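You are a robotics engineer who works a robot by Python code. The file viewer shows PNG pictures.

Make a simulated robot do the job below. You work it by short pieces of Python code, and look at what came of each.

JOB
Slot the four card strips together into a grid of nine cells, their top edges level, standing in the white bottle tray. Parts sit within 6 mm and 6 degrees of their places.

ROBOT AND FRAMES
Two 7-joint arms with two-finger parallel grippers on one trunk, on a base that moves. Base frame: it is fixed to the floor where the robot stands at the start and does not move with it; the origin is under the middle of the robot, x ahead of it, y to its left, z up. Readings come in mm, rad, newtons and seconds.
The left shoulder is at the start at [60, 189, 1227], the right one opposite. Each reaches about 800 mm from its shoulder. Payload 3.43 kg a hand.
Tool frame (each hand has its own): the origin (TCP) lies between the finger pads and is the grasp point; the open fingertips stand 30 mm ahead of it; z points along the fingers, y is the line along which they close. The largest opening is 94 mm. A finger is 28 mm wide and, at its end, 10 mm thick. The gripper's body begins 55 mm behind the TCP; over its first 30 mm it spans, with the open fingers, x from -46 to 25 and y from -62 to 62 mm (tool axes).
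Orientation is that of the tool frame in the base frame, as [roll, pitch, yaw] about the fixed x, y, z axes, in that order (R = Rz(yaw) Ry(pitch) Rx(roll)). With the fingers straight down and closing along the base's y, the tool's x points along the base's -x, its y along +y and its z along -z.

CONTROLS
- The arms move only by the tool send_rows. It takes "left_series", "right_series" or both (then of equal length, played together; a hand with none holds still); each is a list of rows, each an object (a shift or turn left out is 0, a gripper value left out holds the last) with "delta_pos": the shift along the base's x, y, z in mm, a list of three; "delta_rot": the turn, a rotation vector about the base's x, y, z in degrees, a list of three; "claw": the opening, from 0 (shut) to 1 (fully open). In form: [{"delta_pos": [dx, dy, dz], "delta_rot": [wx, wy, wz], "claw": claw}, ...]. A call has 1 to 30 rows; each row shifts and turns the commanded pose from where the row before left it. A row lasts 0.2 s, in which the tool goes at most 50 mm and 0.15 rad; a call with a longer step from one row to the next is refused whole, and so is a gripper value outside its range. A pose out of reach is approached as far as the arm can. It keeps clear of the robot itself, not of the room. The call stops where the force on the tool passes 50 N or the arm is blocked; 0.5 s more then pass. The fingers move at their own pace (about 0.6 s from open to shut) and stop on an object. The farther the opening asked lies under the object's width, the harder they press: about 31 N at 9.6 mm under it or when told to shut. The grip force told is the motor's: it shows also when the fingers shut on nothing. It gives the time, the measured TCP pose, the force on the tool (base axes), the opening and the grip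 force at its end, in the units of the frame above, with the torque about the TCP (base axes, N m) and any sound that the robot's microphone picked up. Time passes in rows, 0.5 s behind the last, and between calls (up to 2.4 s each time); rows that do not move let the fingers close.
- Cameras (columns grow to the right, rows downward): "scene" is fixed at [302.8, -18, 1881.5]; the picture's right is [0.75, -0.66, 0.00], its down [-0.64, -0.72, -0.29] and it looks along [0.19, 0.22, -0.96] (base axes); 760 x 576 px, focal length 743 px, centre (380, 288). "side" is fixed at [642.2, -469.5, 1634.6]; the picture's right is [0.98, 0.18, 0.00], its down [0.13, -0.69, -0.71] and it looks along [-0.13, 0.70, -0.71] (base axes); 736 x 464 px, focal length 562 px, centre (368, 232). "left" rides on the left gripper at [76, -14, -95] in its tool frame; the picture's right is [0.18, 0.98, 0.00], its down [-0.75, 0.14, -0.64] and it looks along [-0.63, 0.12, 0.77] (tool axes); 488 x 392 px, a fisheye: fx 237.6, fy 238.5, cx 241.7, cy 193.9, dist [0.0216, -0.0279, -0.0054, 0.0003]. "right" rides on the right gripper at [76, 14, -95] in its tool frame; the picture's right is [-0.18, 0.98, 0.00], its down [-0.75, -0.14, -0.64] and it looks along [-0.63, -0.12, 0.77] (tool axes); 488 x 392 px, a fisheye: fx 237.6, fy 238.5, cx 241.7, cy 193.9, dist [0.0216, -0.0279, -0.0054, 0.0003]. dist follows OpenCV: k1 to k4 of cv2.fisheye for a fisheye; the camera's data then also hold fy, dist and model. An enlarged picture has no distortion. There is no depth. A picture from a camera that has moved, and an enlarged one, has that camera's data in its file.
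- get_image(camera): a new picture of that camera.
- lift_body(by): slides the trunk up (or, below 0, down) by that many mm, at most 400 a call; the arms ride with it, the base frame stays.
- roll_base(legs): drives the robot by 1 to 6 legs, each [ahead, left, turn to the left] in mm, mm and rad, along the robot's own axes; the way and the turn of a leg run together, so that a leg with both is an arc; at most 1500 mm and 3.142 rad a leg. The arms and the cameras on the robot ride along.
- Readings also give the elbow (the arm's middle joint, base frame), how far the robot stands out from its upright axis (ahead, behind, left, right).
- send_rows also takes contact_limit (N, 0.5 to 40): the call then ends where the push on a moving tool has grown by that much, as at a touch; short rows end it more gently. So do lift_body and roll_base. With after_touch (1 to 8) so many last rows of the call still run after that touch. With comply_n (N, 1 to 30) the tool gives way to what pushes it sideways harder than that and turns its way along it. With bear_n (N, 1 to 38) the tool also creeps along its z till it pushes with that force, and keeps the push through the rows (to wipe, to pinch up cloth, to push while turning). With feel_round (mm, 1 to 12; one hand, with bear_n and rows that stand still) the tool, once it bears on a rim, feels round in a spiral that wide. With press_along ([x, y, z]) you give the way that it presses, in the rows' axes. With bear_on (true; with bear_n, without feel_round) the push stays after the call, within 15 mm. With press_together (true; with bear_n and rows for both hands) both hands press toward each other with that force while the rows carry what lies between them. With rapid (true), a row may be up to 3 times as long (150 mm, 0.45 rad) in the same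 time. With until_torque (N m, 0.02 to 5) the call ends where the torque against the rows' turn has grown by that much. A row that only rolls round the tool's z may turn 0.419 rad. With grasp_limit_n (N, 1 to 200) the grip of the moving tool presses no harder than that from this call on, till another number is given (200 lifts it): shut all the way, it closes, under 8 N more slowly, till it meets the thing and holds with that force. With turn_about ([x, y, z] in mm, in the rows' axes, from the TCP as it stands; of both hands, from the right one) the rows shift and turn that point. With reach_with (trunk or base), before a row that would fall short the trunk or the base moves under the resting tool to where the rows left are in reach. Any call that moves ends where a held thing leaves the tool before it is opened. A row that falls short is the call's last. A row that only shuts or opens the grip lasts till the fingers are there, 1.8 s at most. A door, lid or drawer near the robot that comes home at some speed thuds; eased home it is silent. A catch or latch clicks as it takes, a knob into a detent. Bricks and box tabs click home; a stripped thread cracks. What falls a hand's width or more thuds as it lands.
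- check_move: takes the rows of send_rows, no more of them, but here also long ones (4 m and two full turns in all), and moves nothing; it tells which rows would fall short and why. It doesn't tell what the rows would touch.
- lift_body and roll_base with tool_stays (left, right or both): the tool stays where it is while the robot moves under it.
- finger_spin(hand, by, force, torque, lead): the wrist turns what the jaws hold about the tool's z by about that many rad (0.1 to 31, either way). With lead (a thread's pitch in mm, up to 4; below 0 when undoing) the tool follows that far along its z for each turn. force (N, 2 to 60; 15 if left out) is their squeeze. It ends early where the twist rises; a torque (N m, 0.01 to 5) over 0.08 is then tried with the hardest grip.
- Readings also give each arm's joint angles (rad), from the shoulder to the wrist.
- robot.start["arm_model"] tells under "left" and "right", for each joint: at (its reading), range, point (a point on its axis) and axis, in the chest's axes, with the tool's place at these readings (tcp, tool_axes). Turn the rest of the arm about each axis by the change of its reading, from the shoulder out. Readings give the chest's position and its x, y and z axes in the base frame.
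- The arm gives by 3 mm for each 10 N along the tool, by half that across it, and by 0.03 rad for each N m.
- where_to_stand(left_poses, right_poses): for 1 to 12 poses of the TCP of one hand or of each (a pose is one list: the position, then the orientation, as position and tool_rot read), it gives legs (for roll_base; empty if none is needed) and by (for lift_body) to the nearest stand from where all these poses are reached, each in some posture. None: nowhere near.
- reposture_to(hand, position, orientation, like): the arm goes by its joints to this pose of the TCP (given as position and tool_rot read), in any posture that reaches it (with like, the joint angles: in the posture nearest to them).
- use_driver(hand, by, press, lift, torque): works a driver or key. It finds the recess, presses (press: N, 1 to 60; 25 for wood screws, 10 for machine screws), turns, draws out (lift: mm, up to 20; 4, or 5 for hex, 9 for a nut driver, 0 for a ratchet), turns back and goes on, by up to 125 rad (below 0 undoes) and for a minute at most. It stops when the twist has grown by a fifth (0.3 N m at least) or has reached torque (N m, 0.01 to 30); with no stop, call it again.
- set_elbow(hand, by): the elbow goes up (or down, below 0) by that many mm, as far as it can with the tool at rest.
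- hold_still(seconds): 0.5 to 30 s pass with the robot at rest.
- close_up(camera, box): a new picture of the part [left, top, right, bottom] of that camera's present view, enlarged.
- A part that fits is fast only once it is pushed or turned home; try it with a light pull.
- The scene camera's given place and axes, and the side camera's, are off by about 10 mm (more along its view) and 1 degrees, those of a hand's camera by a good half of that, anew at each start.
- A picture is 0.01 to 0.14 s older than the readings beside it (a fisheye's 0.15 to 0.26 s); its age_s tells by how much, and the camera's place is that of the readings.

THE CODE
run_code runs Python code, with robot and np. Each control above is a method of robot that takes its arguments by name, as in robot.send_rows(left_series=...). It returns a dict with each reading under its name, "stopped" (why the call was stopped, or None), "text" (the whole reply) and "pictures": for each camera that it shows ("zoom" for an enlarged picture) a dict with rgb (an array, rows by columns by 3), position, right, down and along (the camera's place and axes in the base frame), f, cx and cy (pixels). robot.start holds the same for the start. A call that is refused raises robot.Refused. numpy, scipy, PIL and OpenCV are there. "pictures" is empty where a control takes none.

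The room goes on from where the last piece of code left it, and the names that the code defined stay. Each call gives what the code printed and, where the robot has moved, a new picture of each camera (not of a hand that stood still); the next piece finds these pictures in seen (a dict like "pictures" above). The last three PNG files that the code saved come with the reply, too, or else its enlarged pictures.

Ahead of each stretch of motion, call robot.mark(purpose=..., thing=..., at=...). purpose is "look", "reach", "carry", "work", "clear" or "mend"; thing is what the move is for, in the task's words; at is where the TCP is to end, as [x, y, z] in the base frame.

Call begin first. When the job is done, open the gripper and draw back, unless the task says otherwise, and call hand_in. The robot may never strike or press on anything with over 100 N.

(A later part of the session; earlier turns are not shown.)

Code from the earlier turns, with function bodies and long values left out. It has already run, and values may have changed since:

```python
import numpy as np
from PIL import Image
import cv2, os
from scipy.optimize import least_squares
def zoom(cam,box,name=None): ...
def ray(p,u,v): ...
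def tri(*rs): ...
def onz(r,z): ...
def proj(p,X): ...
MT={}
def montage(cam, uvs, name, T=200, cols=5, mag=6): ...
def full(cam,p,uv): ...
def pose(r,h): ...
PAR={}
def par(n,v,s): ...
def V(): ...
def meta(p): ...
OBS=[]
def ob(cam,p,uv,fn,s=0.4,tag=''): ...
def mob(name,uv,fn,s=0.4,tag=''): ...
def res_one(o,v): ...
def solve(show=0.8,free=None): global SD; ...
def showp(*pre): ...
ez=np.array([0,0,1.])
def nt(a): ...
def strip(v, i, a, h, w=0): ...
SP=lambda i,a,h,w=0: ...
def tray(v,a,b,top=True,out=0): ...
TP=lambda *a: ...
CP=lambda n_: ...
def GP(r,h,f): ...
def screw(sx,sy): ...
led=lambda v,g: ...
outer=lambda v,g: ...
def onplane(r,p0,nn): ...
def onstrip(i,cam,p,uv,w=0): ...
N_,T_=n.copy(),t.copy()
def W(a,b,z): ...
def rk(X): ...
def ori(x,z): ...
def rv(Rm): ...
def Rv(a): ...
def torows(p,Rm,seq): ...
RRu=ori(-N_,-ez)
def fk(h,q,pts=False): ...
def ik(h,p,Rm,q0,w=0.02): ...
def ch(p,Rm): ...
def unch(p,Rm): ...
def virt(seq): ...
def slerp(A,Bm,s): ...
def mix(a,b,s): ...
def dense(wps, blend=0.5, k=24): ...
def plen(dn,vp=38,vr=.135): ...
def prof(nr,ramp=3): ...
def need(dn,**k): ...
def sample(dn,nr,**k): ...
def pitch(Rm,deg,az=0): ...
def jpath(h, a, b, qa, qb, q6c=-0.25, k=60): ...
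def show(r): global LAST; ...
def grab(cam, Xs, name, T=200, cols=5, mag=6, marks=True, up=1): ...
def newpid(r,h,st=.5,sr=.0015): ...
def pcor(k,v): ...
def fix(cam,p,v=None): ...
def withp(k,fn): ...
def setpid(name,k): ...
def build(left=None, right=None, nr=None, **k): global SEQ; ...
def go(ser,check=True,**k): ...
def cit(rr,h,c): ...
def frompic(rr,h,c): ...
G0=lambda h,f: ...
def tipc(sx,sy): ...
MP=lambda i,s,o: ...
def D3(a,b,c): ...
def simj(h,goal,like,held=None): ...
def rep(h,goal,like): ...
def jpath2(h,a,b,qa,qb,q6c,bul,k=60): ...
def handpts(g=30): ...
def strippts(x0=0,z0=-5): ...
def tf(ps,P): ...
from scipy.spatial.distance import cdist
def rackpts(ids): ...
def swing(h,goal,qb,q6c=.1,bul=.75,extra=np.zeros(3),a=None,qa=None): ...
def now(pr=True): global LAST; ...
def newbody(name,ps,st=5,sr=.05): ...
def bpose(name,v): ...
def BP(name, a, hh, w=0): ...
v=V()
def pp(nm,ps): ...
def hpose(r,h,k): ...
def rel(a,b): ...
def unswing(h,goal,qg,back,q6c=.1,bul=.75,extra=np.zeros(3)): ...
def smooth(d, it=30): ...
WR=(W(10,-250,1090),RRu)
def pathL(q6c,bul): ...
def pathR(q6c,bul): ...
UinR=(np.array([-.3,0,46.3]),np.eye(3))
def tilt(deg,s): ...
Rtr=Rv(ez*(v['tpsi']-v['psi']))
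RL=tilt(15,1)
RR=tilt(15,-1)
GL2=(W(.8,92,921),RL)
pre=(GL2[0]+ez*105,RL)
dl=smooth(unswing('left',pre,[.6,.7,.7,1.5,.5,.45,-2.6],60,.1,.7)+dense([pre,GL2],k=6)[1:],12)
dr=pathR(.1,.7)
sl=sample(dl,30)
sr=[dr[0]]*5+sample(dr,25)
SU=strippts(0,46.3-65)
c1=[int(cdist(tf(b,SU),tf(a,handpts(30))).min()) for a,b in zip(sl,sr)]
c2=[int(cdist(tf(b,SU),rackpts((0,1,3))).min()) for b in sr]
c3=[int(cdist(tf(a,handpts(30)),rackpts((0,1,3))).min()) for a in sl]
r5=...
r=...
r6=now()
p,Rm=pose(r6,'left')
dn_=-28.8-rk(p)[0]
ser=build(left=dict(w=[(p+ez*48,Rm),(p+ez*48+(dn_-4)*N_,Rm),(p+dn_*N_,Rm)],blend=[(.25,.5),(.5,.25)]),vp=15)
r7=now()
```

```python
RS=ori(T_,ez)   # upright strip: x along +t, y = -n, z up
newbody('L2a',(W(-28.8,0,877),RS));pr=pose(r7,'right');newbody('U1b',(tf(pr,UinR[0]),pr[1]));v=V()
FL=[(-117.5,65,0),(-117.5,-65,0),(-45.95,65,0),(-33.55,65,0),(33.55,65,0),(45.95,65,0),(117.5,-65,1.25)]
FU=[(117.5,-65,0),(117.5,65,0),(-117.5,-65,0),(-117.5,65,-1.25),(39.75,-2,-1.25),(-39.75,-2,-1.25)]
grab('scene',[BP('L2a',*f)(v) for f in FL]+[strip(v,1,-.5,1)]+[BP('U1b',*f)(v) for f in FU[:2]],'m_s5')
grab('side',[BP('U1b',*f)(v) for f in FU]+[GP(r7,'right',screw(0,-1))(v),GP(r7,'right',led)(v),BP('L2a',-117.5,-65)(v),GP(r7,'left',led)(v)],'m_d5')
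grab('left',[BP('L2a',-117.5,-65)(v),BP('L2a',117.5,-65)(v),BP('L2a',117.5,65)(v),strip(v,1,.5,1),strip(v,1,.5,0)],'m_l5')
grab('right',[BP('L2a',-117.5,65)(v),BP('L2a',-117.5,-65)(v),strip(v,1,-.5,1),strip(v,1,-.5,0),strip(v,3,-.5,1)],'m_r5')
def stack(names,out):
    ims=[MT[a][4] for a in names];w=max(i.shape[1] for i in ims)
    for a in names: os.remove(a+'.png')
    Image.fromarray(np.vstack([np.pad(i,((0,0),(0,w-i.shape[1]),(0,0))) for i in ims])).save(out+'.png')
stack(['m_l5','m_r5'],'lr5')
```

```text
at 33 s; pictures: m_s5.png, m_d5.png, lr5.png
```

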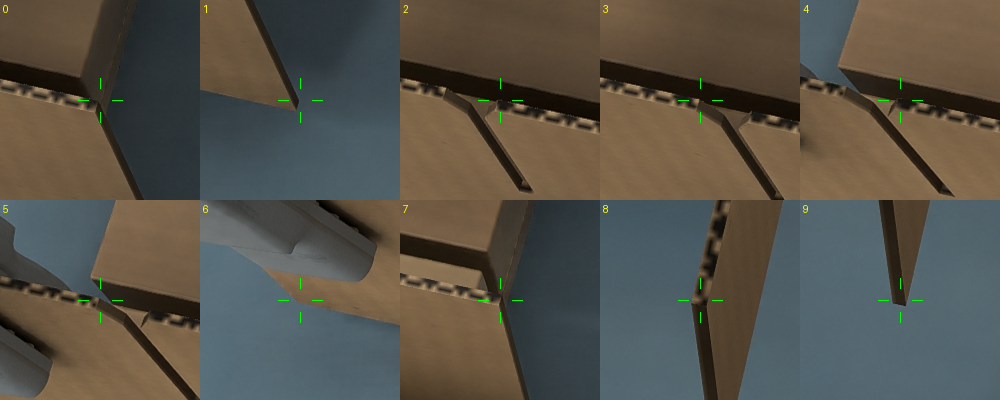

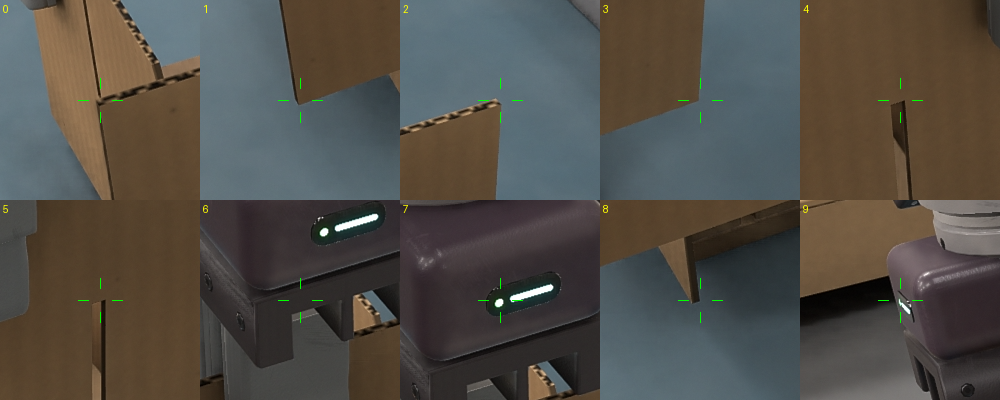

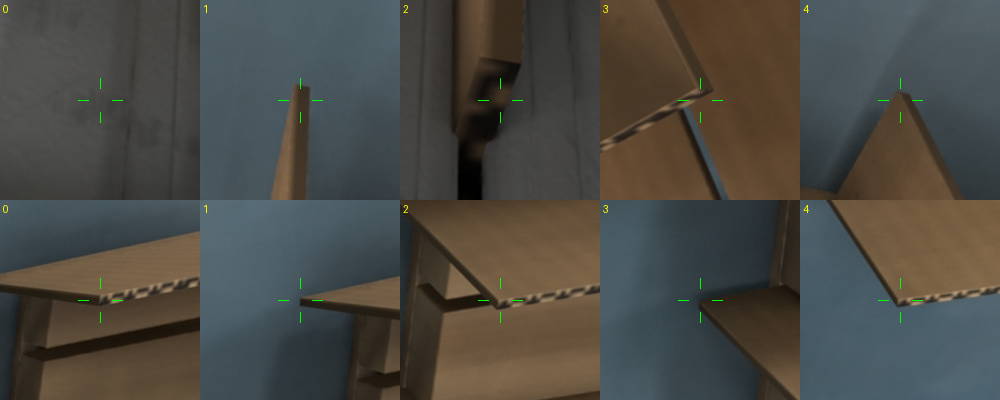

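```python
kl7,kr7=newpid(r7,'left',.7),newpid(r7,'right',.7)
def repose(name,r,h):
    # move the tiles' camera from the camera-derived pose to the averaged pose
    a=pose(r['_cam'],h);b=pose(r,h);dR=b[1]@a[1].T
    for q in MT[name][1]:
        if q:
            q['position']=b[0]+dR@(q['position']-a[0])
            for kk in('right','down','along'): q[kk]=dR@q[kk]
repose('m_l5',r7,'left');repose('m_r5',r7,'right');setpid('m_l5',kl7);setpid('m_r5',kr7)
for uv,f in zip([(97,106),(297,105),(499,106),(698,105),(898,104),(96,304),(298,303)],FL): mob('m_s5',uv,BP('L2a',*f),.35)
mob('m_s5',(699,304),BP('U1b',*FU[0]),.3);mob('m_s5',(899,305),BP('U1b',*FU[1]),.3)
for uv,f in zip([(97,101),(299,104),(499,102),(699,99),(898,102),(98,302)],[FU[0],(117.5,65,-1.25)]+FU[2:]): mob('m_d5',uv,BP('U1b',*f),.35)
mob('m_d5',(499,302.5),withp(kr7,GP(r7,'right',led)),.3);mob('m_d5',(696,302),BP('L2a',-117.5,-65),.4)
for uv,f in[((302,87),BP('L2a',117.5,-65)),((500,61),BP('L2a',117.5,65)),((706,92),SP(1,.5,1)),((905,94),SP(1,.5,0))]: mob('m_l5',uv,f,.25)
for uv,f in[((100,100),BP('L2a',-117.5,65)),((300,101),BP('L2a',-117.5,-65)),((498,105),SP(1,-.5,1)),((700,105),SP(1,-.5,0)),((898,103),SP(3,-.5,1))]: mob('m_r5',uv,f,.35)
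solve();showp('sc','side','left','right','Ls','Hs','z','psi','t','f','sp','mw','gb');v=V()
for i in (1,3): print(rk(strip(v,i,0,0)),rk(strip(v,i,0,1)))
print('L1 slot top/bottom',rk(strip(v,1,-39.75/235,1)),rk(strip(v,1,-39.75/235,63/130)),rk(strip(v,1,-39.75/235,0)))
print('L2 slot top/bottom',rk(BP('L2a',-39.75,65)(v)),rk(BP('L2a',-39.75,-2)(v)))
L2=bpose('L2a',v);U=bpose('U1b',v);HLp=hpose(r7,'left',kl7);HRp=hpose(r7,'right',kr7)
pp('L2',L2);pp('U',U);pp('L',HLp);pp('R',HRp);e=rel(HRp,U);print(e[0],rv(e[1])*1000)
```

```text
chi2 104.45568943576744 n 288
  res side m_d15 [-0.69 -0.46]
  res left m_l10 [-1.61  1.33]
  res left m_l14 [ 0.85 -0.04]
  res left m_l20 [-0.89 -0.08]
  res scene outL [-0.21 -0.9 ]
  res side outR [ 1.   -1.22]
scenet0=-5.877±1.1; scener0=0.005743±0.0013; scenet1=5.942±1.2; scener1=-0.004316±0.0011; scenet2=-8.211±0.84; scener2=-0.02135±0.0011; sidet0=8.029±1; sider0=-0.004363±0.0009; sidet1=4.31±0.92; sider1=0.01029±0.001; sidet2=13.61±0.85; sider2=0.008045±0.0012; leftt0=1.944±0.35; leftr0=0.002672±0.0018; leftt1=-0.5402±0.42; leftr1=0.004899±0.0018; leftt2=-2.993±0.58; leftr2=-0.007447±0.0015; rightt0=1.735±0.31; rightr0=-0.002458±0.0019; rightt1=0.7833±0.46; rightr1=-0.0005274±0.0017; rightt2=0.5446±0.64; rightr2=0.003493±0.0015; Ls=235±0.093; Hs=130±0.097; zb=810.5±0.58; zt=798.8±1.3; psi=0.6434±0.002; tx=699.4±0.63; ty=0.3529±0.61; tpsi=0.5899±0.0017; tw=242.8±0.42; tz=890.1±0.99; fw=13.91±0.13; fz=29.38±0.43; scx=7.505±0.11; scy=16.15±0.21; scz=-49.23±0.46; gb=0.6247±0.15; sp=39.76±0.17; mw=6.199±0.094; 
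[ 51.36  -0.13 810.51] [ 55.52  -0.14 940.42]
[151.02  -0.43 810.51] [146.59  -0.42 940.42]
L1 slot top/bottom [ 55.46 -39.88 940.42] [ 53.32 -39.88 873.47] [ 51.3  -39.88 810.51]
L2 slot top/bottom [-29.49 -39.21 940.69] [-29.4  -39.22 873.69]
L2 [-29.32   0.53 875.68] x [0.0022, 1.0, -0.0002] z [-0.0013, 0.0002, 1.0]
U [  11.63 -249.55 1043.57] x [-1.0, -0.0055, -0.0034] z [0.0034, 0.0049, -1.0]
L [-29.39  90.92 921.57] x [0.0041, 0.9646, -0.2636] z [0.0021, -0.2636, -0.9646]
R [  11.48 -249.37 1089.77] x [-1.0, -0.0078, -0.0012] z [0.0012, 0.0044, -1.0]
[-0.1  -0.38 46.19] [-0.52 -2.24  2.36]
at 33 s; pictures: none, as the robot has not moved
```

```python
UinR=e;L2inL=rel(HLp,L2)
def handfor(obj,inh): Rm=obj[1]@inh[1].T;return obj[0]-Rm@inh[0],Rm
gR=handfor((W(11.55,-39.9,950+65),RRu),UinR);gL=handfor((W(-28.2,-.1,875.6),L2[1]),L2inL)
robot.mark(purpose='carry',thing='card strip (first cross strip), into the slots',at=(gR[0]-108*ez).tolist())
ser=build(right=dict(start=HRp,w=[(gR[0]+ez*14,gR[1]),gR],blend=[(.2,.9)]),left=dict(start=HLp,w=[gL]))
go(ser);r8=now()
pr=pose(r8,'right');newbody('U1c',(tf(pr,UinR[0]),pr[1]@UinR[1]),1,.002);pl=pose(r8,'left');newbody('L2b',(tf(pl,L2inL[0]),pl[1]@L2inL[1]),1,.002);v=V()
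pp('U',bpose('U1c',v));pp('L2',bpose('L2b',v))
grab('side',[BP('U1c',39.75,65)(v),BP('U1c',-39.75,65)(v)],'m_d6',T=480,up=2)
grab('left',[BP('U1c',-39.75,65)(v),strip(v,1,.5,1)],'m_l6',T=480)
grab('right',[BP('U1c',39.75,65)(v),BP('L2b',-117.5,65)(v)],'m_r6',T=480)
```

```text
stopped: None t 35.7
left [-27.17  92.07 921.  ] x [0.004, 0.964, -0.265] z [0.003, -0.265, -0.964] F [-0.88  0.16  0.9 ] M [ 0.04 -0.01 -0.01] gap 6.5 31.3 q [0.632, 1.41, 0.017, 1.78, -1.974, -0.232, -0.25]
right [  13.19  -40.06 1061.  ] x [-1.0, -0.001, -0.001] z [0.001, -0.001, -1.0] F [ 0.24 -0.18 -0.9 ] M [-0.03 -0.02  0.  ] gap 6.4 30.6 q [-0.901, 1.251, -0.127, 1.379, -0.003, 0.637, 0.909]
chest [-355.08 -244.38 1377.1 ] [189.9, -5.1, 0.651] ["left joints allow a turn about the tool's z of: [3.491, -3.142]", "right joints allow a turn about the tool's z of: [2.094, -3.84]"]
now left [-26.64  91.42 920.46] x [0.002, 0.965, -0.264] z [0.002, -0.264, -0.965] cam [-26.1   90.78 919.91]
now right [  13.76  -40.31 1061.19] x [-1.0, -0.0, -0.001] z [0.001, -0.001, -1.0] cam [  14.33  -40.56 1061.38]
U [  13.9   -40.74 1014.99] x [-1.0, 0.0019, -0.0031] z [0.0031, -0.0006, -1.0]
L2 [-26.45   1.03 874.57] x [0.0006, 1.0, -0.0002] z [-0.0008, 0.0002, 1.0]
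at 36 s; pictures: scene, right, side, m_d6.png, m_l6.png, m_r6.png
```

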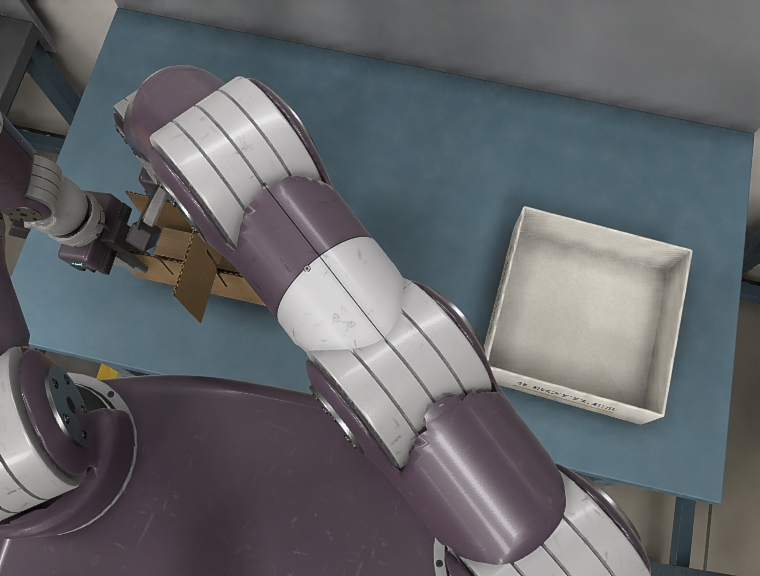

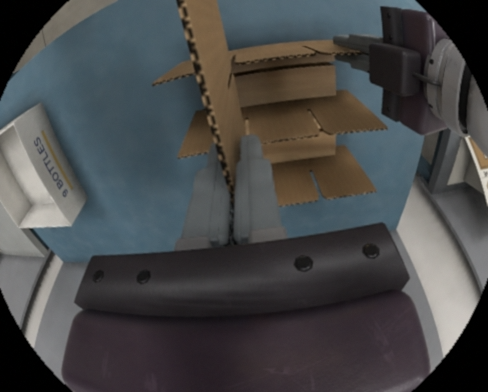

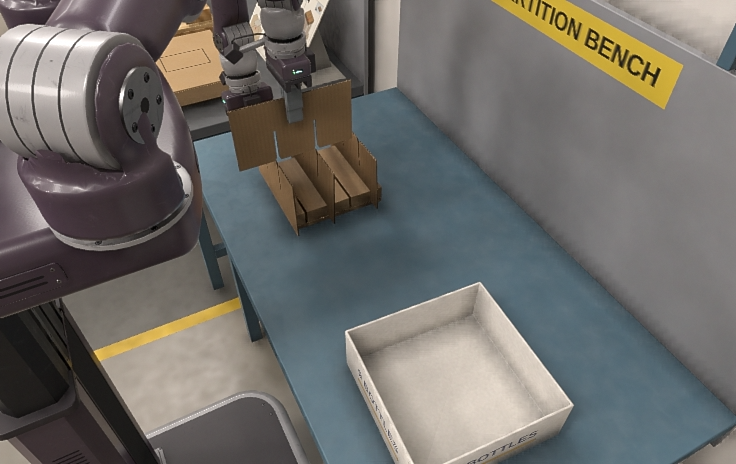

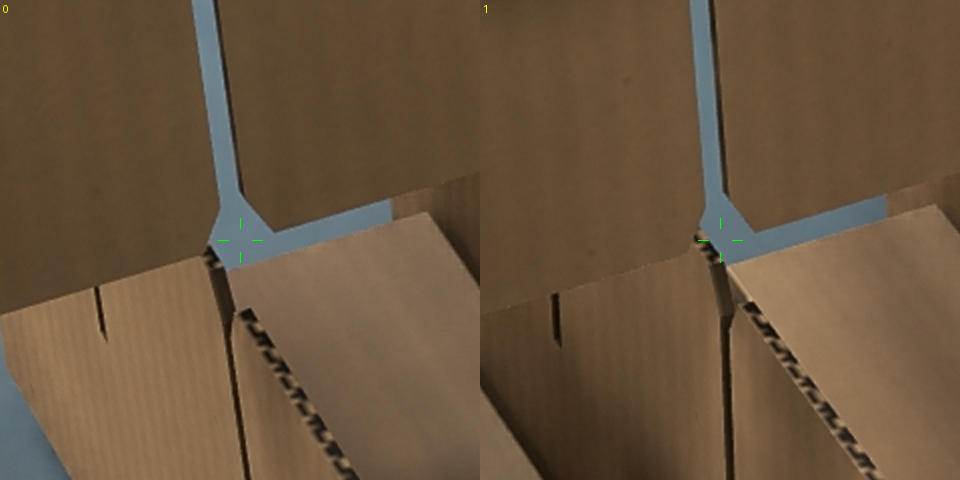

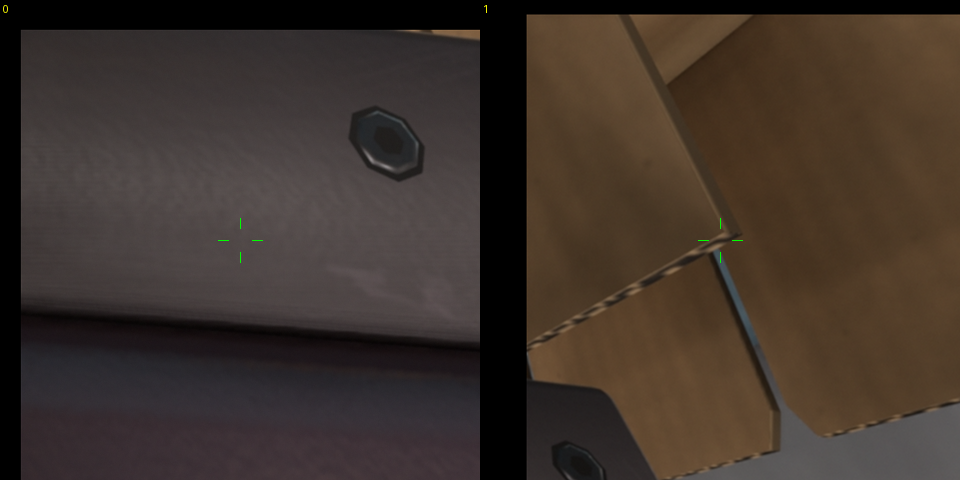

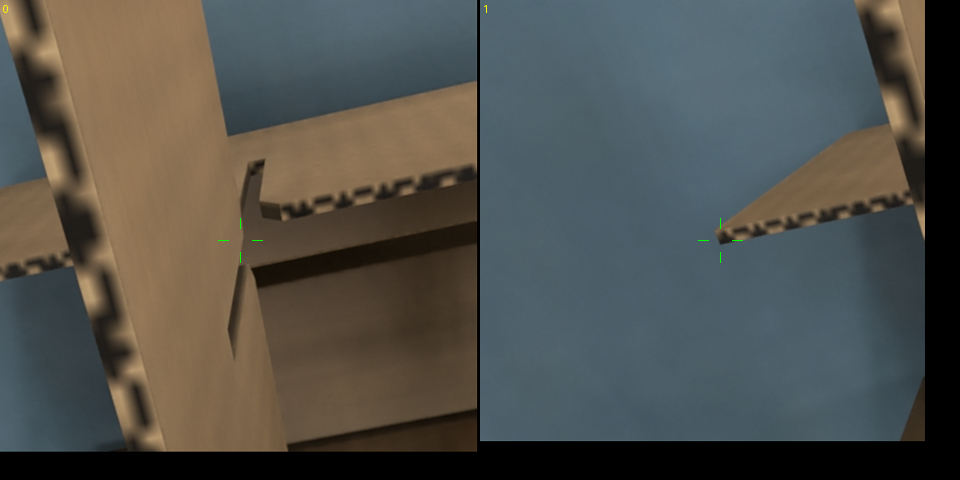

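```python
FU=[(117.5,-65,0),(117.5,65,-1.25),(-117.5,-65,0),(-117.5,65,-1.25),(39.75,-2,-1.25),(-39.75,-2,-1.25)]
Fd=[BP('U1c',*f) for f in FU]+[BP('L2b',-117.5,65),BP('L2b',-117.5,-65),SP(1,-.5,1),SP(1,-.5,0)]
Fs=[BP('U1c',117.5,-65),BP('U1c',117.5,65),BP('L2b',33.55,65),BP('L2b',-45.95,65),BP('L2b',117.5,-65,1.25)]
Fr=[BP('L2b',-117.5,65),BP('L2b',-33.55,65),BP('L2b',33.55,65),BP('L2b',45.95,65),SP(1,-.5,1),MP(1,-1,-1),MP(1,1,-1),MP(1,1,1),SP(1,.5,1),SP(3,.5,1)]
grab('side',[f(v) for f in Fd],'m_d7');grab('scene',[f(v) for f in Fs],'m_s7');grab('right',[f(v) for f in Fr],'m_r7')
```

```text
at 36 s; pictures: m_d7.png, m_s7.png, m_r7.png
```

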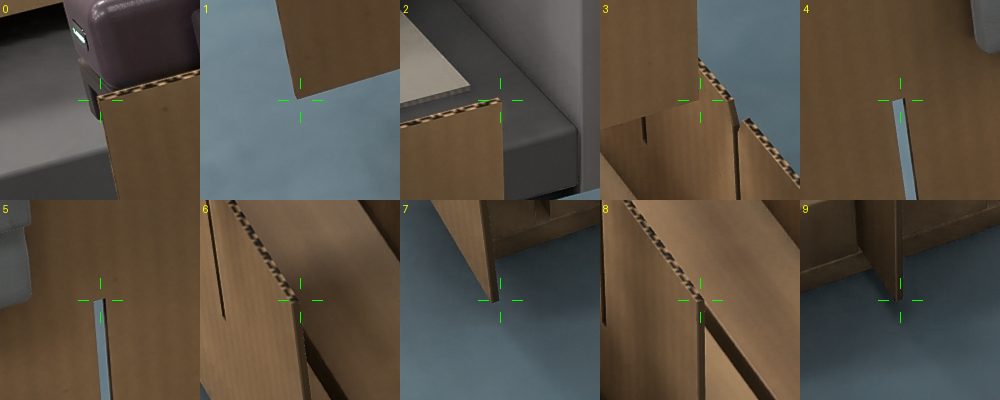

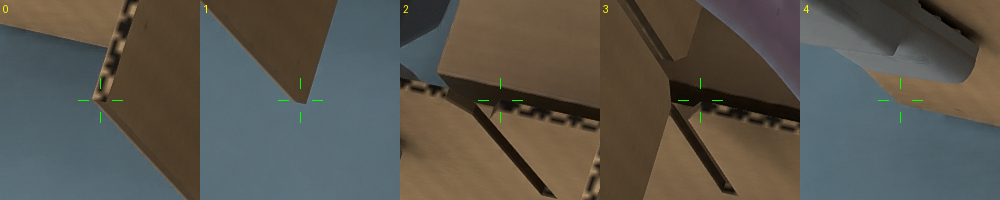

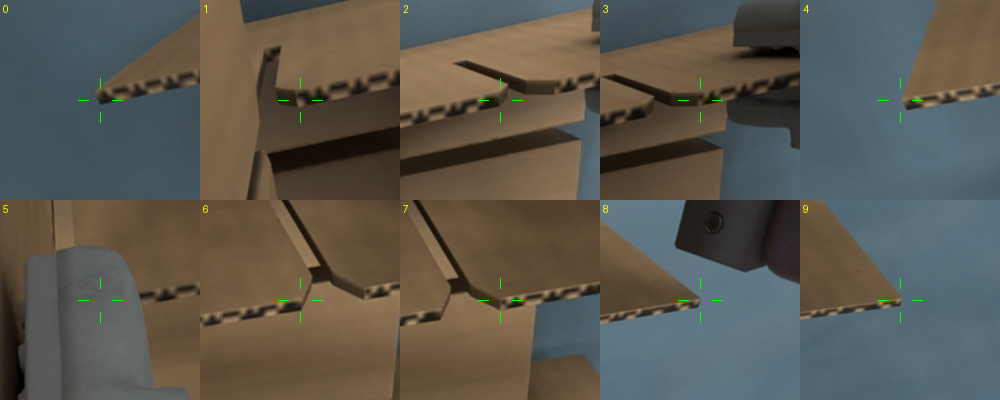

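```python
kr8=newpid(r8,'right',.7);repose('m_r7',r8,'right');setpid('m_r7',kr8)
def INH(r,h,k,inh,a,hh,w=0):
    X=tf(pose(r,h),tf(inh,np.array([a,w,hh],float)));return withp(k,lambda v:X)
Fd[:6]=[INH(r8,'right',kr8,UinR,*f) for f in FU];Fs[:2]=[INH(r8,'right',kr8,UinR,117.5,-65),INH(r8,'right',kr8,UinR,117.5,65)]
for uv,f in zip([(99,97),(298,99),(499,100),(699,99),(898.5,99),(99,299),(295,300),(495,301),(701,302),(900,300)],Fd): mob('m_d7',uv,f,.35)
for uv,f in zip([(99,100),(301,103),(499,107),(700,108),(899,103)],Fs): mob('m_s7',uv,f,.35)
for uv,f in zip([(98,98),(297,99),(499,99),(699,99),(905,104),None,(302,304),(501,304),(700,301),(901,301)],Fr):
    if uv: mob('m_r7',uv,f,.25)
solve(1.5);v=V()
print('L1 slot top/bottom',rk(strip(v,1,-39.75/235,1)),rk(strip(v,1,-39.75/235,63/130)),rk(strip(v,1,-39.75/235,0)))
print('L2 slot top/bottom',rk(BP('L2b',-39.75,65)(v)),rk(BP('L2b',-39.75,-2)(v)))
HRp=hpose(r8,'right',kr8);U=(tf(HRp,UinR[0]),HRp[1]@UinR[1]);pp('U',U);pp('L2',bpose('L2b',v))
for a in(39.75,-39.75): print('U slot mouth/end',rk(tf(U,np.array([a,0,65]))),rk(tf(U,np.array([a,0,-2]))))
```

```text
chi2 127.85510844520385 n 336
  res left m_l10 [-1.6  1.3]
  res side outR [ 0.97 -1.25]
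L1 slot top/bottom [ 55.74 -39.77 939.93] [ 53.61 -39.76 872.98] [ 51.61 -39.76 810.02]
L2 slot top/bottom [-27.89 -39.21 939.95] [-27.8  -39.18 872.95]
U [  13.55  -41.2  1015.52] x [-1.0, 0.0031, -0.0023] z [0.0023, -0.0012, -1.0]
L2 [-27.71   0.57 874.97] x [0.0023, 1.0, 0.0004] z [-0.0014, -0.0004, 1.0]
U slot mouth/end [-26.05 -41.15 950.42] [ -26.21  -41.07 1017.42]
U slot mouth/end [ 53.45 -41.4  950.61] [  53.29  -41.32 1017.61]
at 36 s; pictures: none, as the robot has not moved
```

```python
robot.mark(purpose='work',thing='card strip (first cross strip), slot it in',at=(HRp[0]-109*ez).tolist())
rows=[{'delta_pos':D3(-1.6,1.75,-4)}]+[{'delta_pos':[0,0,-5.]}]*21
go({'right_series':rows},contact_limit=5);r9=now()
zoom('side',[225,110,385,240],'a');zoom('scene',[125,205,265,310],'b');zoom('right',[140,0,340,170],'c')
```

```text
stopped: stopped in row 18 (right hand): the force on the tool changed by as much as was asked; the commanded pose now lies on the row's line, as far along as the tool got t 39.7
left [-26.63  92.29 920.8 ] x [0.004, 0.964, -0.265] z [0.001, -0.265, -0.964] F [ 0.16 -0.12 -0.3 ] M [-0.01 -0.01 -0.03] gap 6.5 31.1 q [0.632, 1.41, 0.017, 1.78, -1.974, -0.232, -0.25]
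right [  9.59 -38.85 983.8 ] x [-1.0, -0.001, 0.002] z [-0.002, -0.004, -1.0] F [-0.4 -0.2  0.1] M [ 0.02 -0.01  0.01] gap 6.4 31.0 q [-0.908, 1.45, -0.096, 1.206, -0.003, 0.583, 0.918]
chest [-353.89 -244.78 1377.9 ] [189.9, -5.0, 0.651] ["right joints allow a turn about the tool's z of: [2.094, -3.84]", "stopped in row 18 (right hand): the force on the tool changed by as much as was asked; the commanded pose now lies on the row's line, as far along as the tool got"]
now left [-26.38  91.53 920.4 ] x [0.003, 0.965, -0.264] z [0.001, -0.264, -0.965] cam [-26.12  90.78 920.01]
now right [  9.28 -38.99 984.29] x [-1.0, 0.0, 0.002] z [-0.002, -0.004, -1.0] cam [  8.97 -39.12 984.77]
at 40 s; pictures: scene, right, side, a.png, b.png, c.png
```

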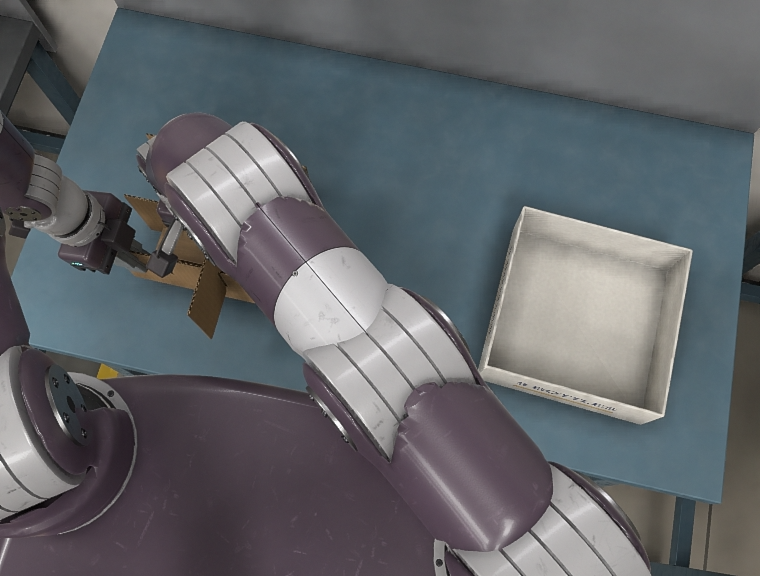

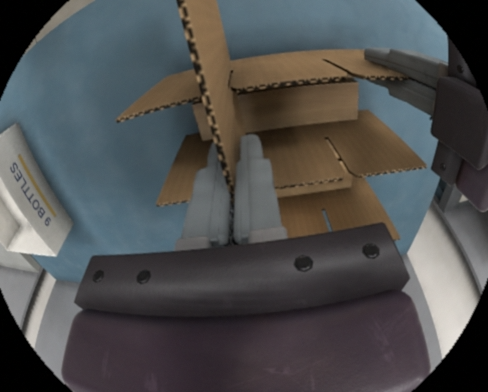

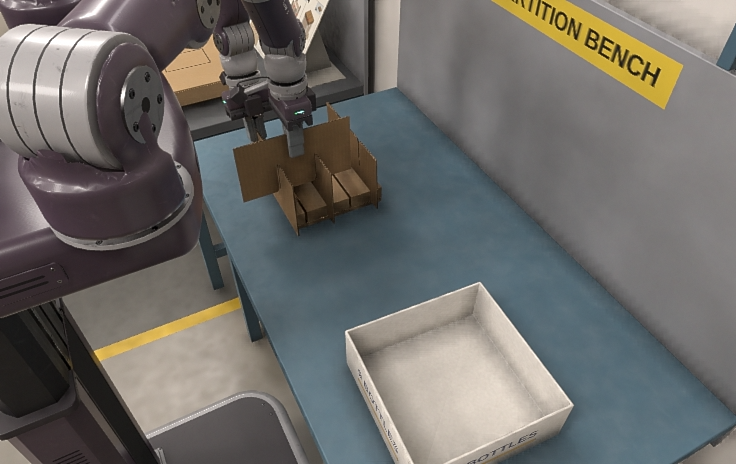

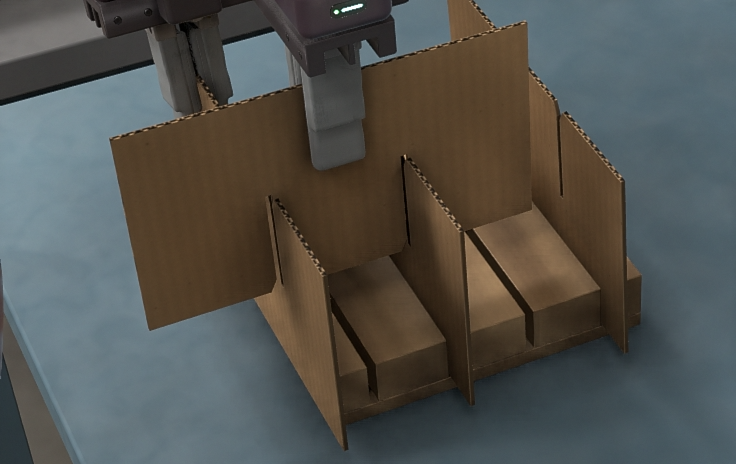

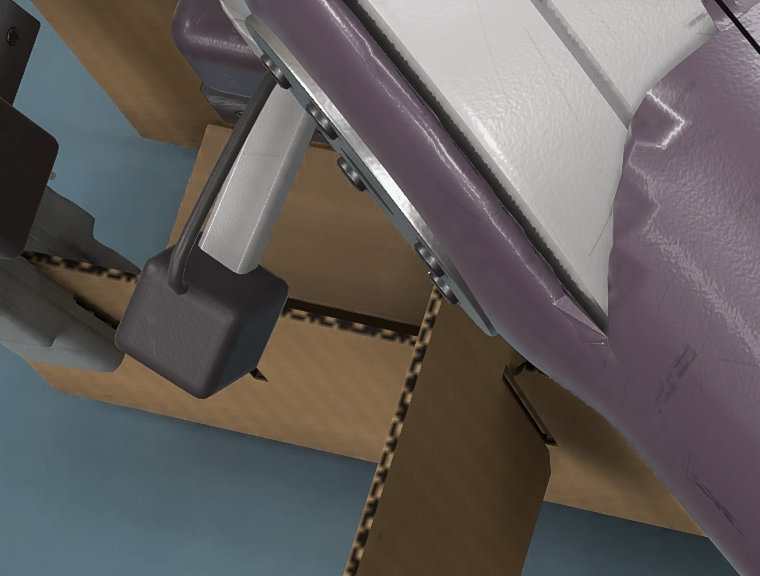

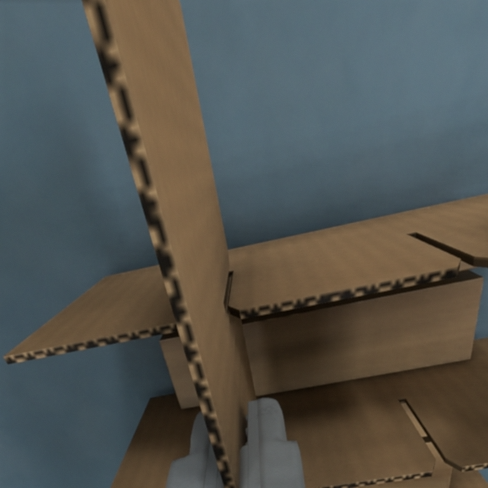

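```python
pr=pose(r9,'right');U=(tf(pr,UinR[0]),pr[1]@UinR[1])
for a in(39.75,-39.75): print('U slot mouth/end',rk(tf(U,np.array([a,0,65]))),rk(tf(U,np.array([a,0,-2]))))
kr9=newpid(r9,'right',.7)
Fd=[INH(r9,'right',kr9,UinR,*f) for f in FU]+[BP('L2b',-117.5,65),BP('L2b',-117.5,-65),SP(1,-.5,1),SP(1,-.5,0)]
grab('side',[f(v) for f in Fd],'m_d8');grab('right',[f(v) for f in Fr],'m_r8')
grab('side',[tf(U,np.array([a,0,z])) for z in(-2,62) for a in(39.75,-39.75)],'m_d8b',T=400,cols=2,up=2,marks=False)
```

```text
U slot mouth/end [-30.47 -39.67 873.09] [-30.47 -39.44 940.09]
U slot mouth/end [ 49.03 -39.88 873.1 ] [ 49.03 -39.65 940.1 ]
Traceback (most recent call last):
  File "code40", line 6, in <module>
    grab('side',[f(v) for f in Fd],'m_d8');grab('right',[f(v) for f in Fr],'m_r8')
                 ~^^^
  File "code15", line 19, in g
    dt,dR=pcor(k,v);return PID[k]+dt+dR@(fn(v)-PID[k])
          ~~~~^^^^^
  File "code15", line 7, in pcor
    def pcor(k,v): return np.array([v[f'{k}t{i}'] for i in range(3)]),cv2.Rodrigues(np.array([v[f'{k}r{i}'] for i in range(3)]))[0]
                                    ~^^^^^^^^^^^^
KeyError: 'p10_t0'
at 40 s; pictures: none, as the robot has not moved
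```

```python
v=V()
grab('side',[f(v) for f in Fd],'m_d8');grab('right',[f(v) for f in Fr],'m_r8')
grab('side',[tf(U,np.array([a,0,z])) for z in(-2,62) for a in(39.75,-39.75)],'m_d8b',T=400,cols=2,up=2,marks=False)
```

```text
at 40 s; pictures: m_d8.png, m_r8.png, m_d8b.png
```

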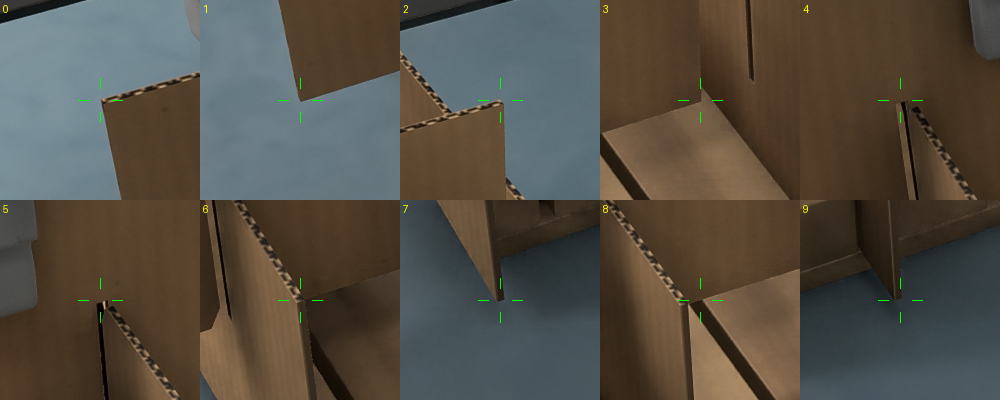

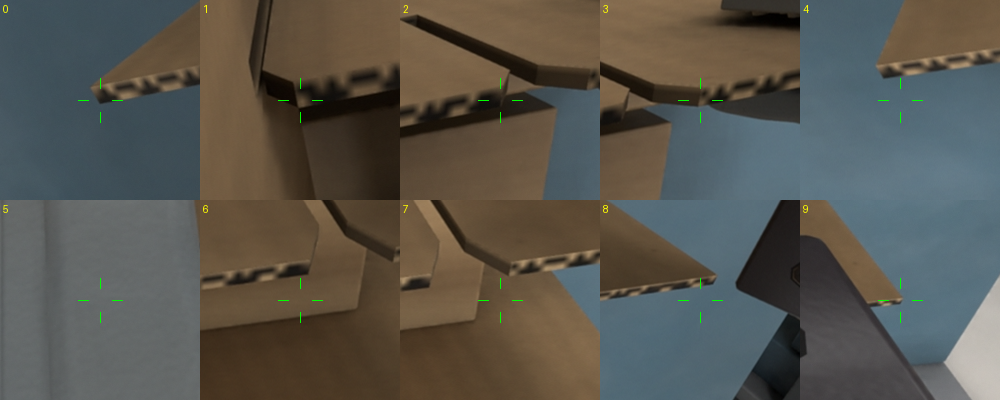

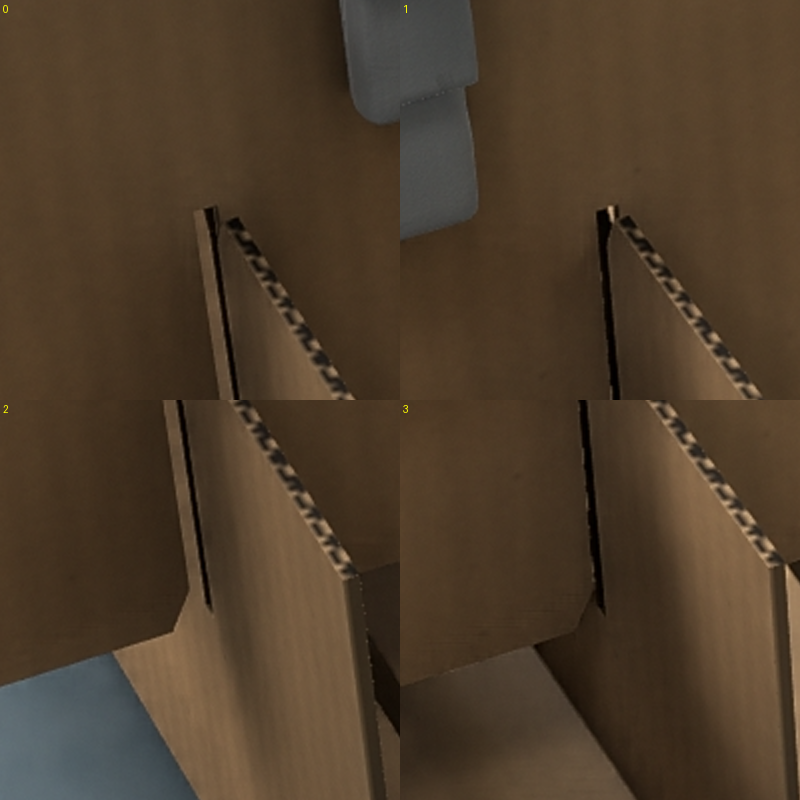

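```python
rowsR=[{'delta_pos':D3(1.9,0,0),'delta_rot':D3(0.15,0,0)}]+[{'delta_pos':D3(.1,0,-5.)}]*6
rowsL=[{'delta_pos':D3(-1.1,-.4,0)}]+[{}]*6
go({'right_series':rowsR,'left_series':rowsL},contact_limit=8);r10=now()
zoom('side',[225,110,385,240],'a');zoom('right',[140,0,340,170],'c')
```

```text
stopped: None t 42.1
left [-27.9   89.61 919.9 ] x [0.004, 0.964, -0.265] z [0.003, -0.265, -0.964] F [0.1 0.8 0.5] M [ 0.05 -0.02  0.05] gap 6.5 30.8 q [0.632, 1.407, 0.024, 1.78, -1.955, -0.23, -0.265]
right [ 10.85 -38.18 955.4 ] x [-1.0, -0.001, 0.002] z [-0.002, -0.006, -1.0] F [-0.34  0.38  0.1 ] M [0.04 0.02 0.03] gap 6.4 30.7 q [-0.904, 1.545, -0.098, 1.107, -0.003, 0.59, 0.913]
chest [-355.14 -244.46 1378.3 ] [189.9, -5.0, 0.651] ["left joints allow a turn about the tool's z of: [3.491, -3.316]", "right joints allow a turn about the tool's z of: [2.094, -3.84]"]
now left [-27.96  89.78 919.44] x [0.003, 0.965, -0.263] z [0.002, -0.263, -0.965] cam [-28.03  89.96 918.99]
now right [ 11.11 -38.21 955.37] x [-1.0, -0.0, 0.002] z [-0.002, -0.005, -1.0] cam [ 11.37 -38.24 955.34]
at 42 s; pictures: scene, right, side, a.png, c.png
```

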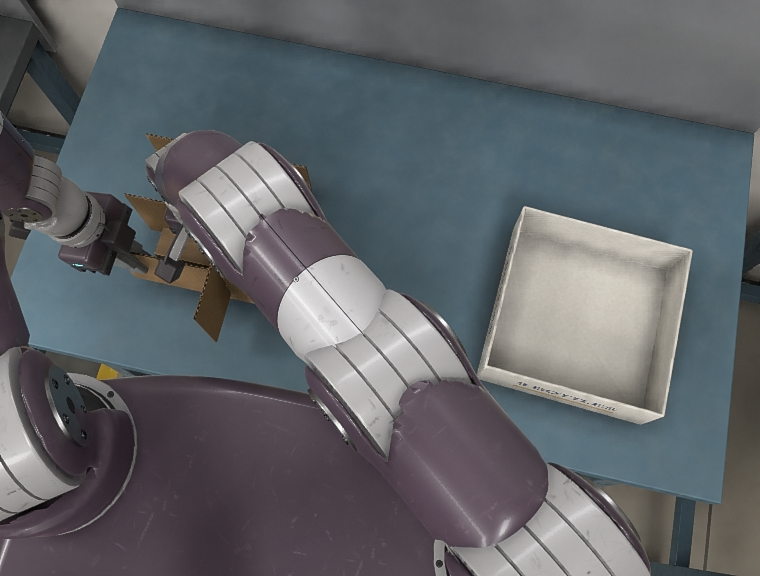

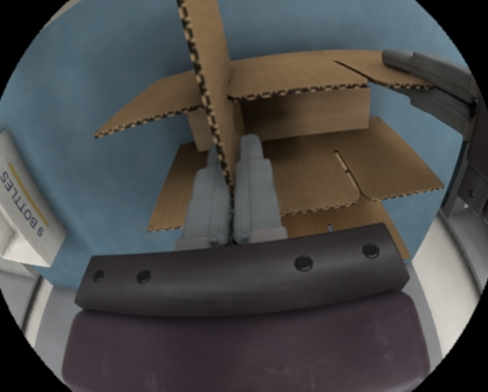

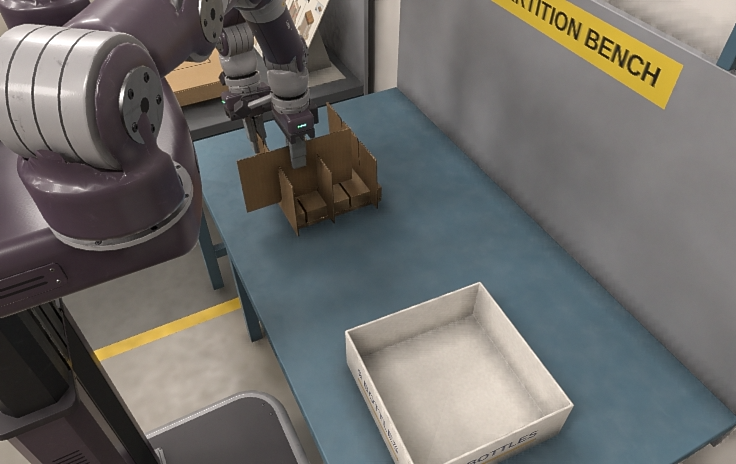

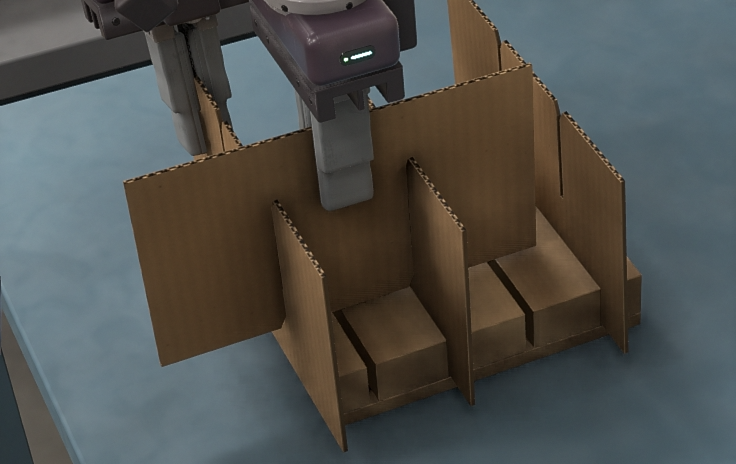

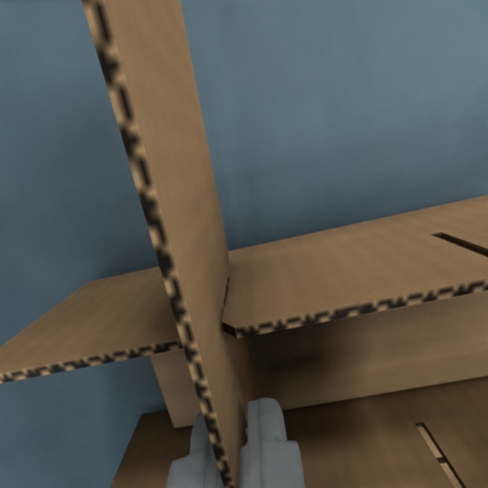

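```python
r=robot.send_rows(right_series=[{'delta_pos':D3(0,-.5,-3.8)},{'claw':.3}]);show(r);now()
p,Rm=pose(LAST,'right');GR1=(W(51.5,-92,921),RR)
robot.mark(purpose='reach',thing='card strip (still in the rack, under the cross strip)',at=GR1[0].tolist())
ser=build(right=dict(w=[(p+ez*85,Rm),(GR1[0]+ez*100,RR),GR1],blend=[(.3,.3),(.3,.45)]),vp=34,vr=.14)
Up=tf((W(11.5,-39.7,905),RRu),strippts(0,-65));Lp=tf((W(51.5,0,875),RS),strippts(0,-65))
for a in SEQ['right']: print(rk(a[0]),int(np.degrees(np.linalg.norm(rv(a[1]@RR.T)))),int(cdist(tf(a,handpts(28)),Up).min()),int(cdist(tf(a,handpts(28)),Lp).min()),int(cdist(tf(a,handpts(28)),tf(pose(LAST,'left'),handpts(6))).min()))
go(ser);r11=now()
zoom('side',[225,110,385,240],'a');zoom('right',[140,30,340,230],'c')
```

```text
stopped: None t 42.8
left [-27.94  89.39 919.9 ] x [0.004, 0.964, -0.265] z [0.003, -0.265, -0.964] F [ 0.24  0.32 -0.1 ] M [-0.01  0.01 -0.01] gap 6.5 31.3 q [0.632, 1.407, 0.024, 1.78, -1.957, -0.23, -0.265]
right [ 11.43 -39.74 951.4 ] x [-1.0, -0.003, 0.006] z [-0.006, 0.005, -1.0] F [-0.3 -0.4  0. ] M [ 0.03 -0.02  0.01] gap 28.5 0.1 q [-0.901, 1.553, -0.096, 1.101, 0.01, 0.581, 0.899]
chest [-355.06 -244.52 1378.3 ] [189.9, -5.0, 0.651] ["right joints allow a turn about the tool's z of: [2.094, -3.84]"]
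now left [-27.99  89.55 919.42] x [0.003, 0.965, -0.263] z [0.002, -0.263, -0.965] cam [-28.04  89.71 918.94]
now right [ 11.28 -39.74 951.02] x [-1.0, -0.002, 0.006] z [-0.006, 0.004, -1.0] cam [ 11.12 -39.74 950.64]
[ 11.28 -39.74 959.1 ] 90 13 24 46
[ 11.28 -39.74 975.27] 90 13 24 48
[ 11.28 -39.74 999.52] 90 13 38 55
[  13.03  -42.02 1025.59] 86 28 58 62
[  16.41  -46.41 1031.02] 79 31 61 65
[  19.78  -50.8  1032.17] 71 32 62 68
[  23.16  -55.18 1031.57] 64 32 61 71
[  26.54  -59.57 1030.32] 56 30 59 75
[  29.91  -63.95 1029.06] 48 30 57 79
[  33.29  -68.34 1027.8 ] 41 30 54 83
[  36.66  -72.72 1026.54] 33 30 52 88
[  40.04  -77.11 1025.23] 25 30 52 96
[  43.41  -81.49 1022.52] 18 30 49 102
[  46.79  -85.88 1016.4 ] 10 28 43 109
[  50.16  -90.26 1001.41] 3 26 31 117
[ 51.5 -92.  969.5] 0 29 14 116
[ 51.5  -92.   945.25] 0 29 14 109
[ 51.5  -92.   929.08] 0 29 14 107
[ 51.5 -92.  921. ] 0 22 14 106
stopped: None t 47.0
left [-28.66  89.93 919.7 ] x [0.004, 0.964, -0.265] z [0.003, -0.265, -0.964] F [-0.04  0.28  0.2 ] M [ 0.01 -0.02 -0.02] gap 6.5 31.2 q [0.634, 1.405, 0.028, 1.78, -1.951, -0.23, -0.274]
right [ 52.23 -91.46 920.8 ] x [-0.006, -0.965, -0.262] z [0.004, 0.262, -0.965] F [-0.94 -0.92 -0.3 ] M [0.01 0.   0.05] gap 28.5 0.1 q [-0.689, 1.422, 0.215, 1.108, 0.744, 0.293, -1.571]
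chest [-354.81 -244.84 1378.3 ] [189.9, -5.0, 0.651] ["right joints allow a turn about the tool's z of: [4.538, -1.571]"]
now left [-28.63  89.78 919.27] x [0.003, 0.965, -0.263] z [0.002, -0.263, -0.965] cam [-28.61  89.63 918.83]
now right [ 52.42 -91.56 920.19] x [-0.008, -0.966, -0.26] z [0.004, 0.26, -0.966] cam [ 52.62 -91.65 919.58]
at 47 s; pictures: scene, right, side, a.png, c.png
```

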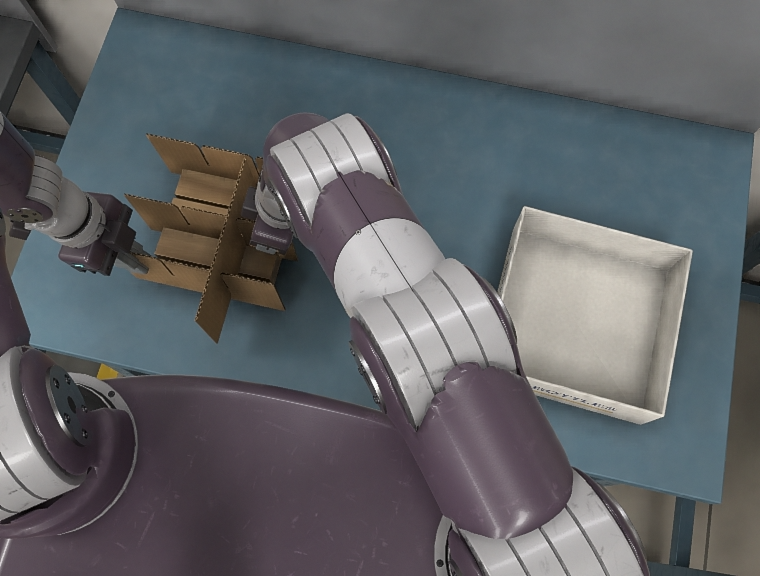

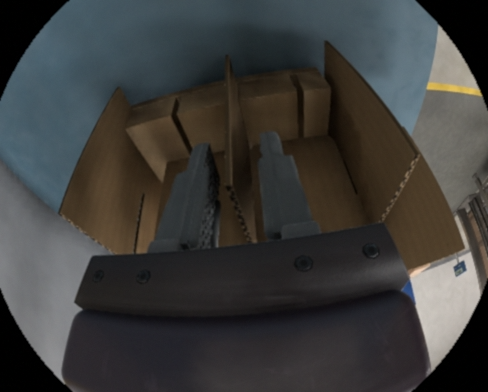

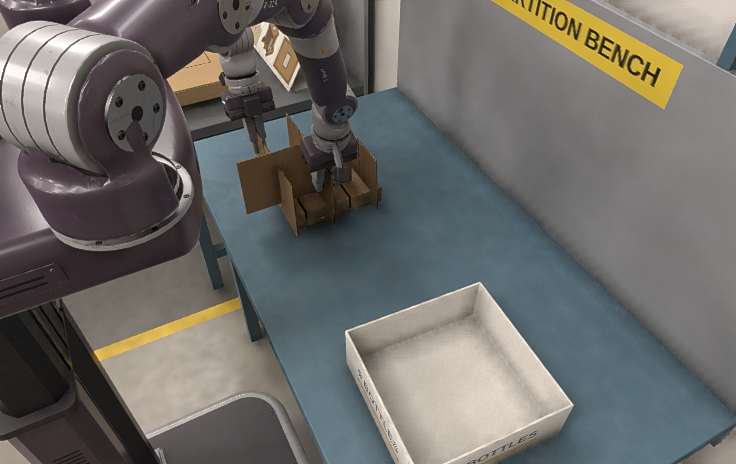

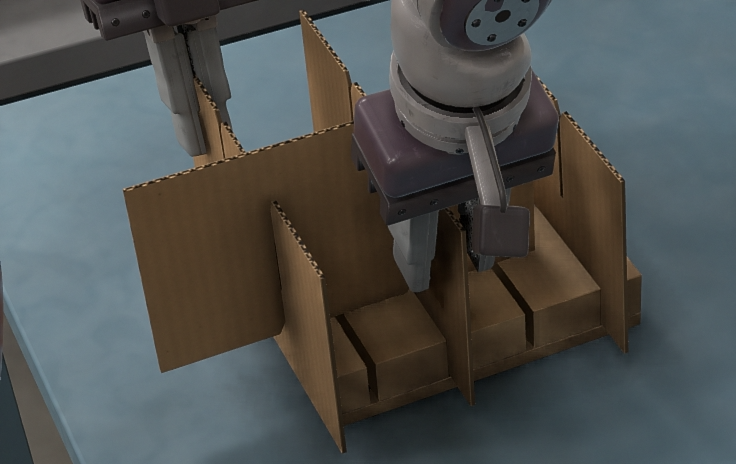

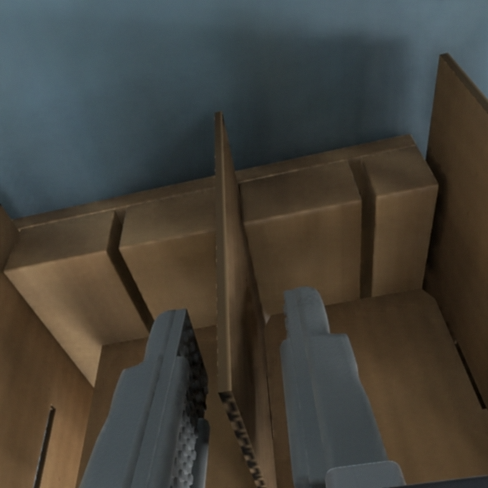

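```python
ALL=list(OBS)
def lsolve(pre,showr=.8):
    solve(showr,free=[k for k in PAR if k.startswith(tuple(pre))]);ALL.extend(OBS);OBS.clear();return V()
OBS.clear()
kl11,kr11=newpid(r11,'left',.7),newpid(r11,'right',.7)
newbody('L1a',(W(51.3,0,875),RS),1.5,.01);v=V()
L2F=lambda *f:INH(r11,'left',kl11,L2inL,*f)
Fr=[BP('L1a',-117.5,65),BP('L1a',-117.5,-65),L2F(-117.5,65),L2F(-117.5,-65),SP(3,-.5,1),SP(3,-.5,0)]
Fs=[L2F(-117.5,65),L2F(-117.5,-65),L2F(33.55,65),BP('L1a',117.5,65),BP('L1a',33.55,65),SP(3,.5,1)]
Fd=[L2F(-117.5,65),L2F(-117.5,-65),BP('L1a',117.5,65),BP('L1a',-117.5,65),BP('L1a',-117.5,-65),SP(3,-.5,1)]
Fl=[L2F(117.5,65),L2F(117.5,-65),BP('L1a',117.5,65),BP('L1a',117.5,-65),SP(3,.5,1),SP(3,.5,0)]
for c,F in(('right',Fr),('scene',Fs),('side',Fd),('left',Fl)): grab(c,[f(v) for f in F],'m_'+c,cols=6,T=160)
stack(['m_right','m_scene','m_side','m_left'],'all')
```

```text
at 47 s; pictures: all.png
```

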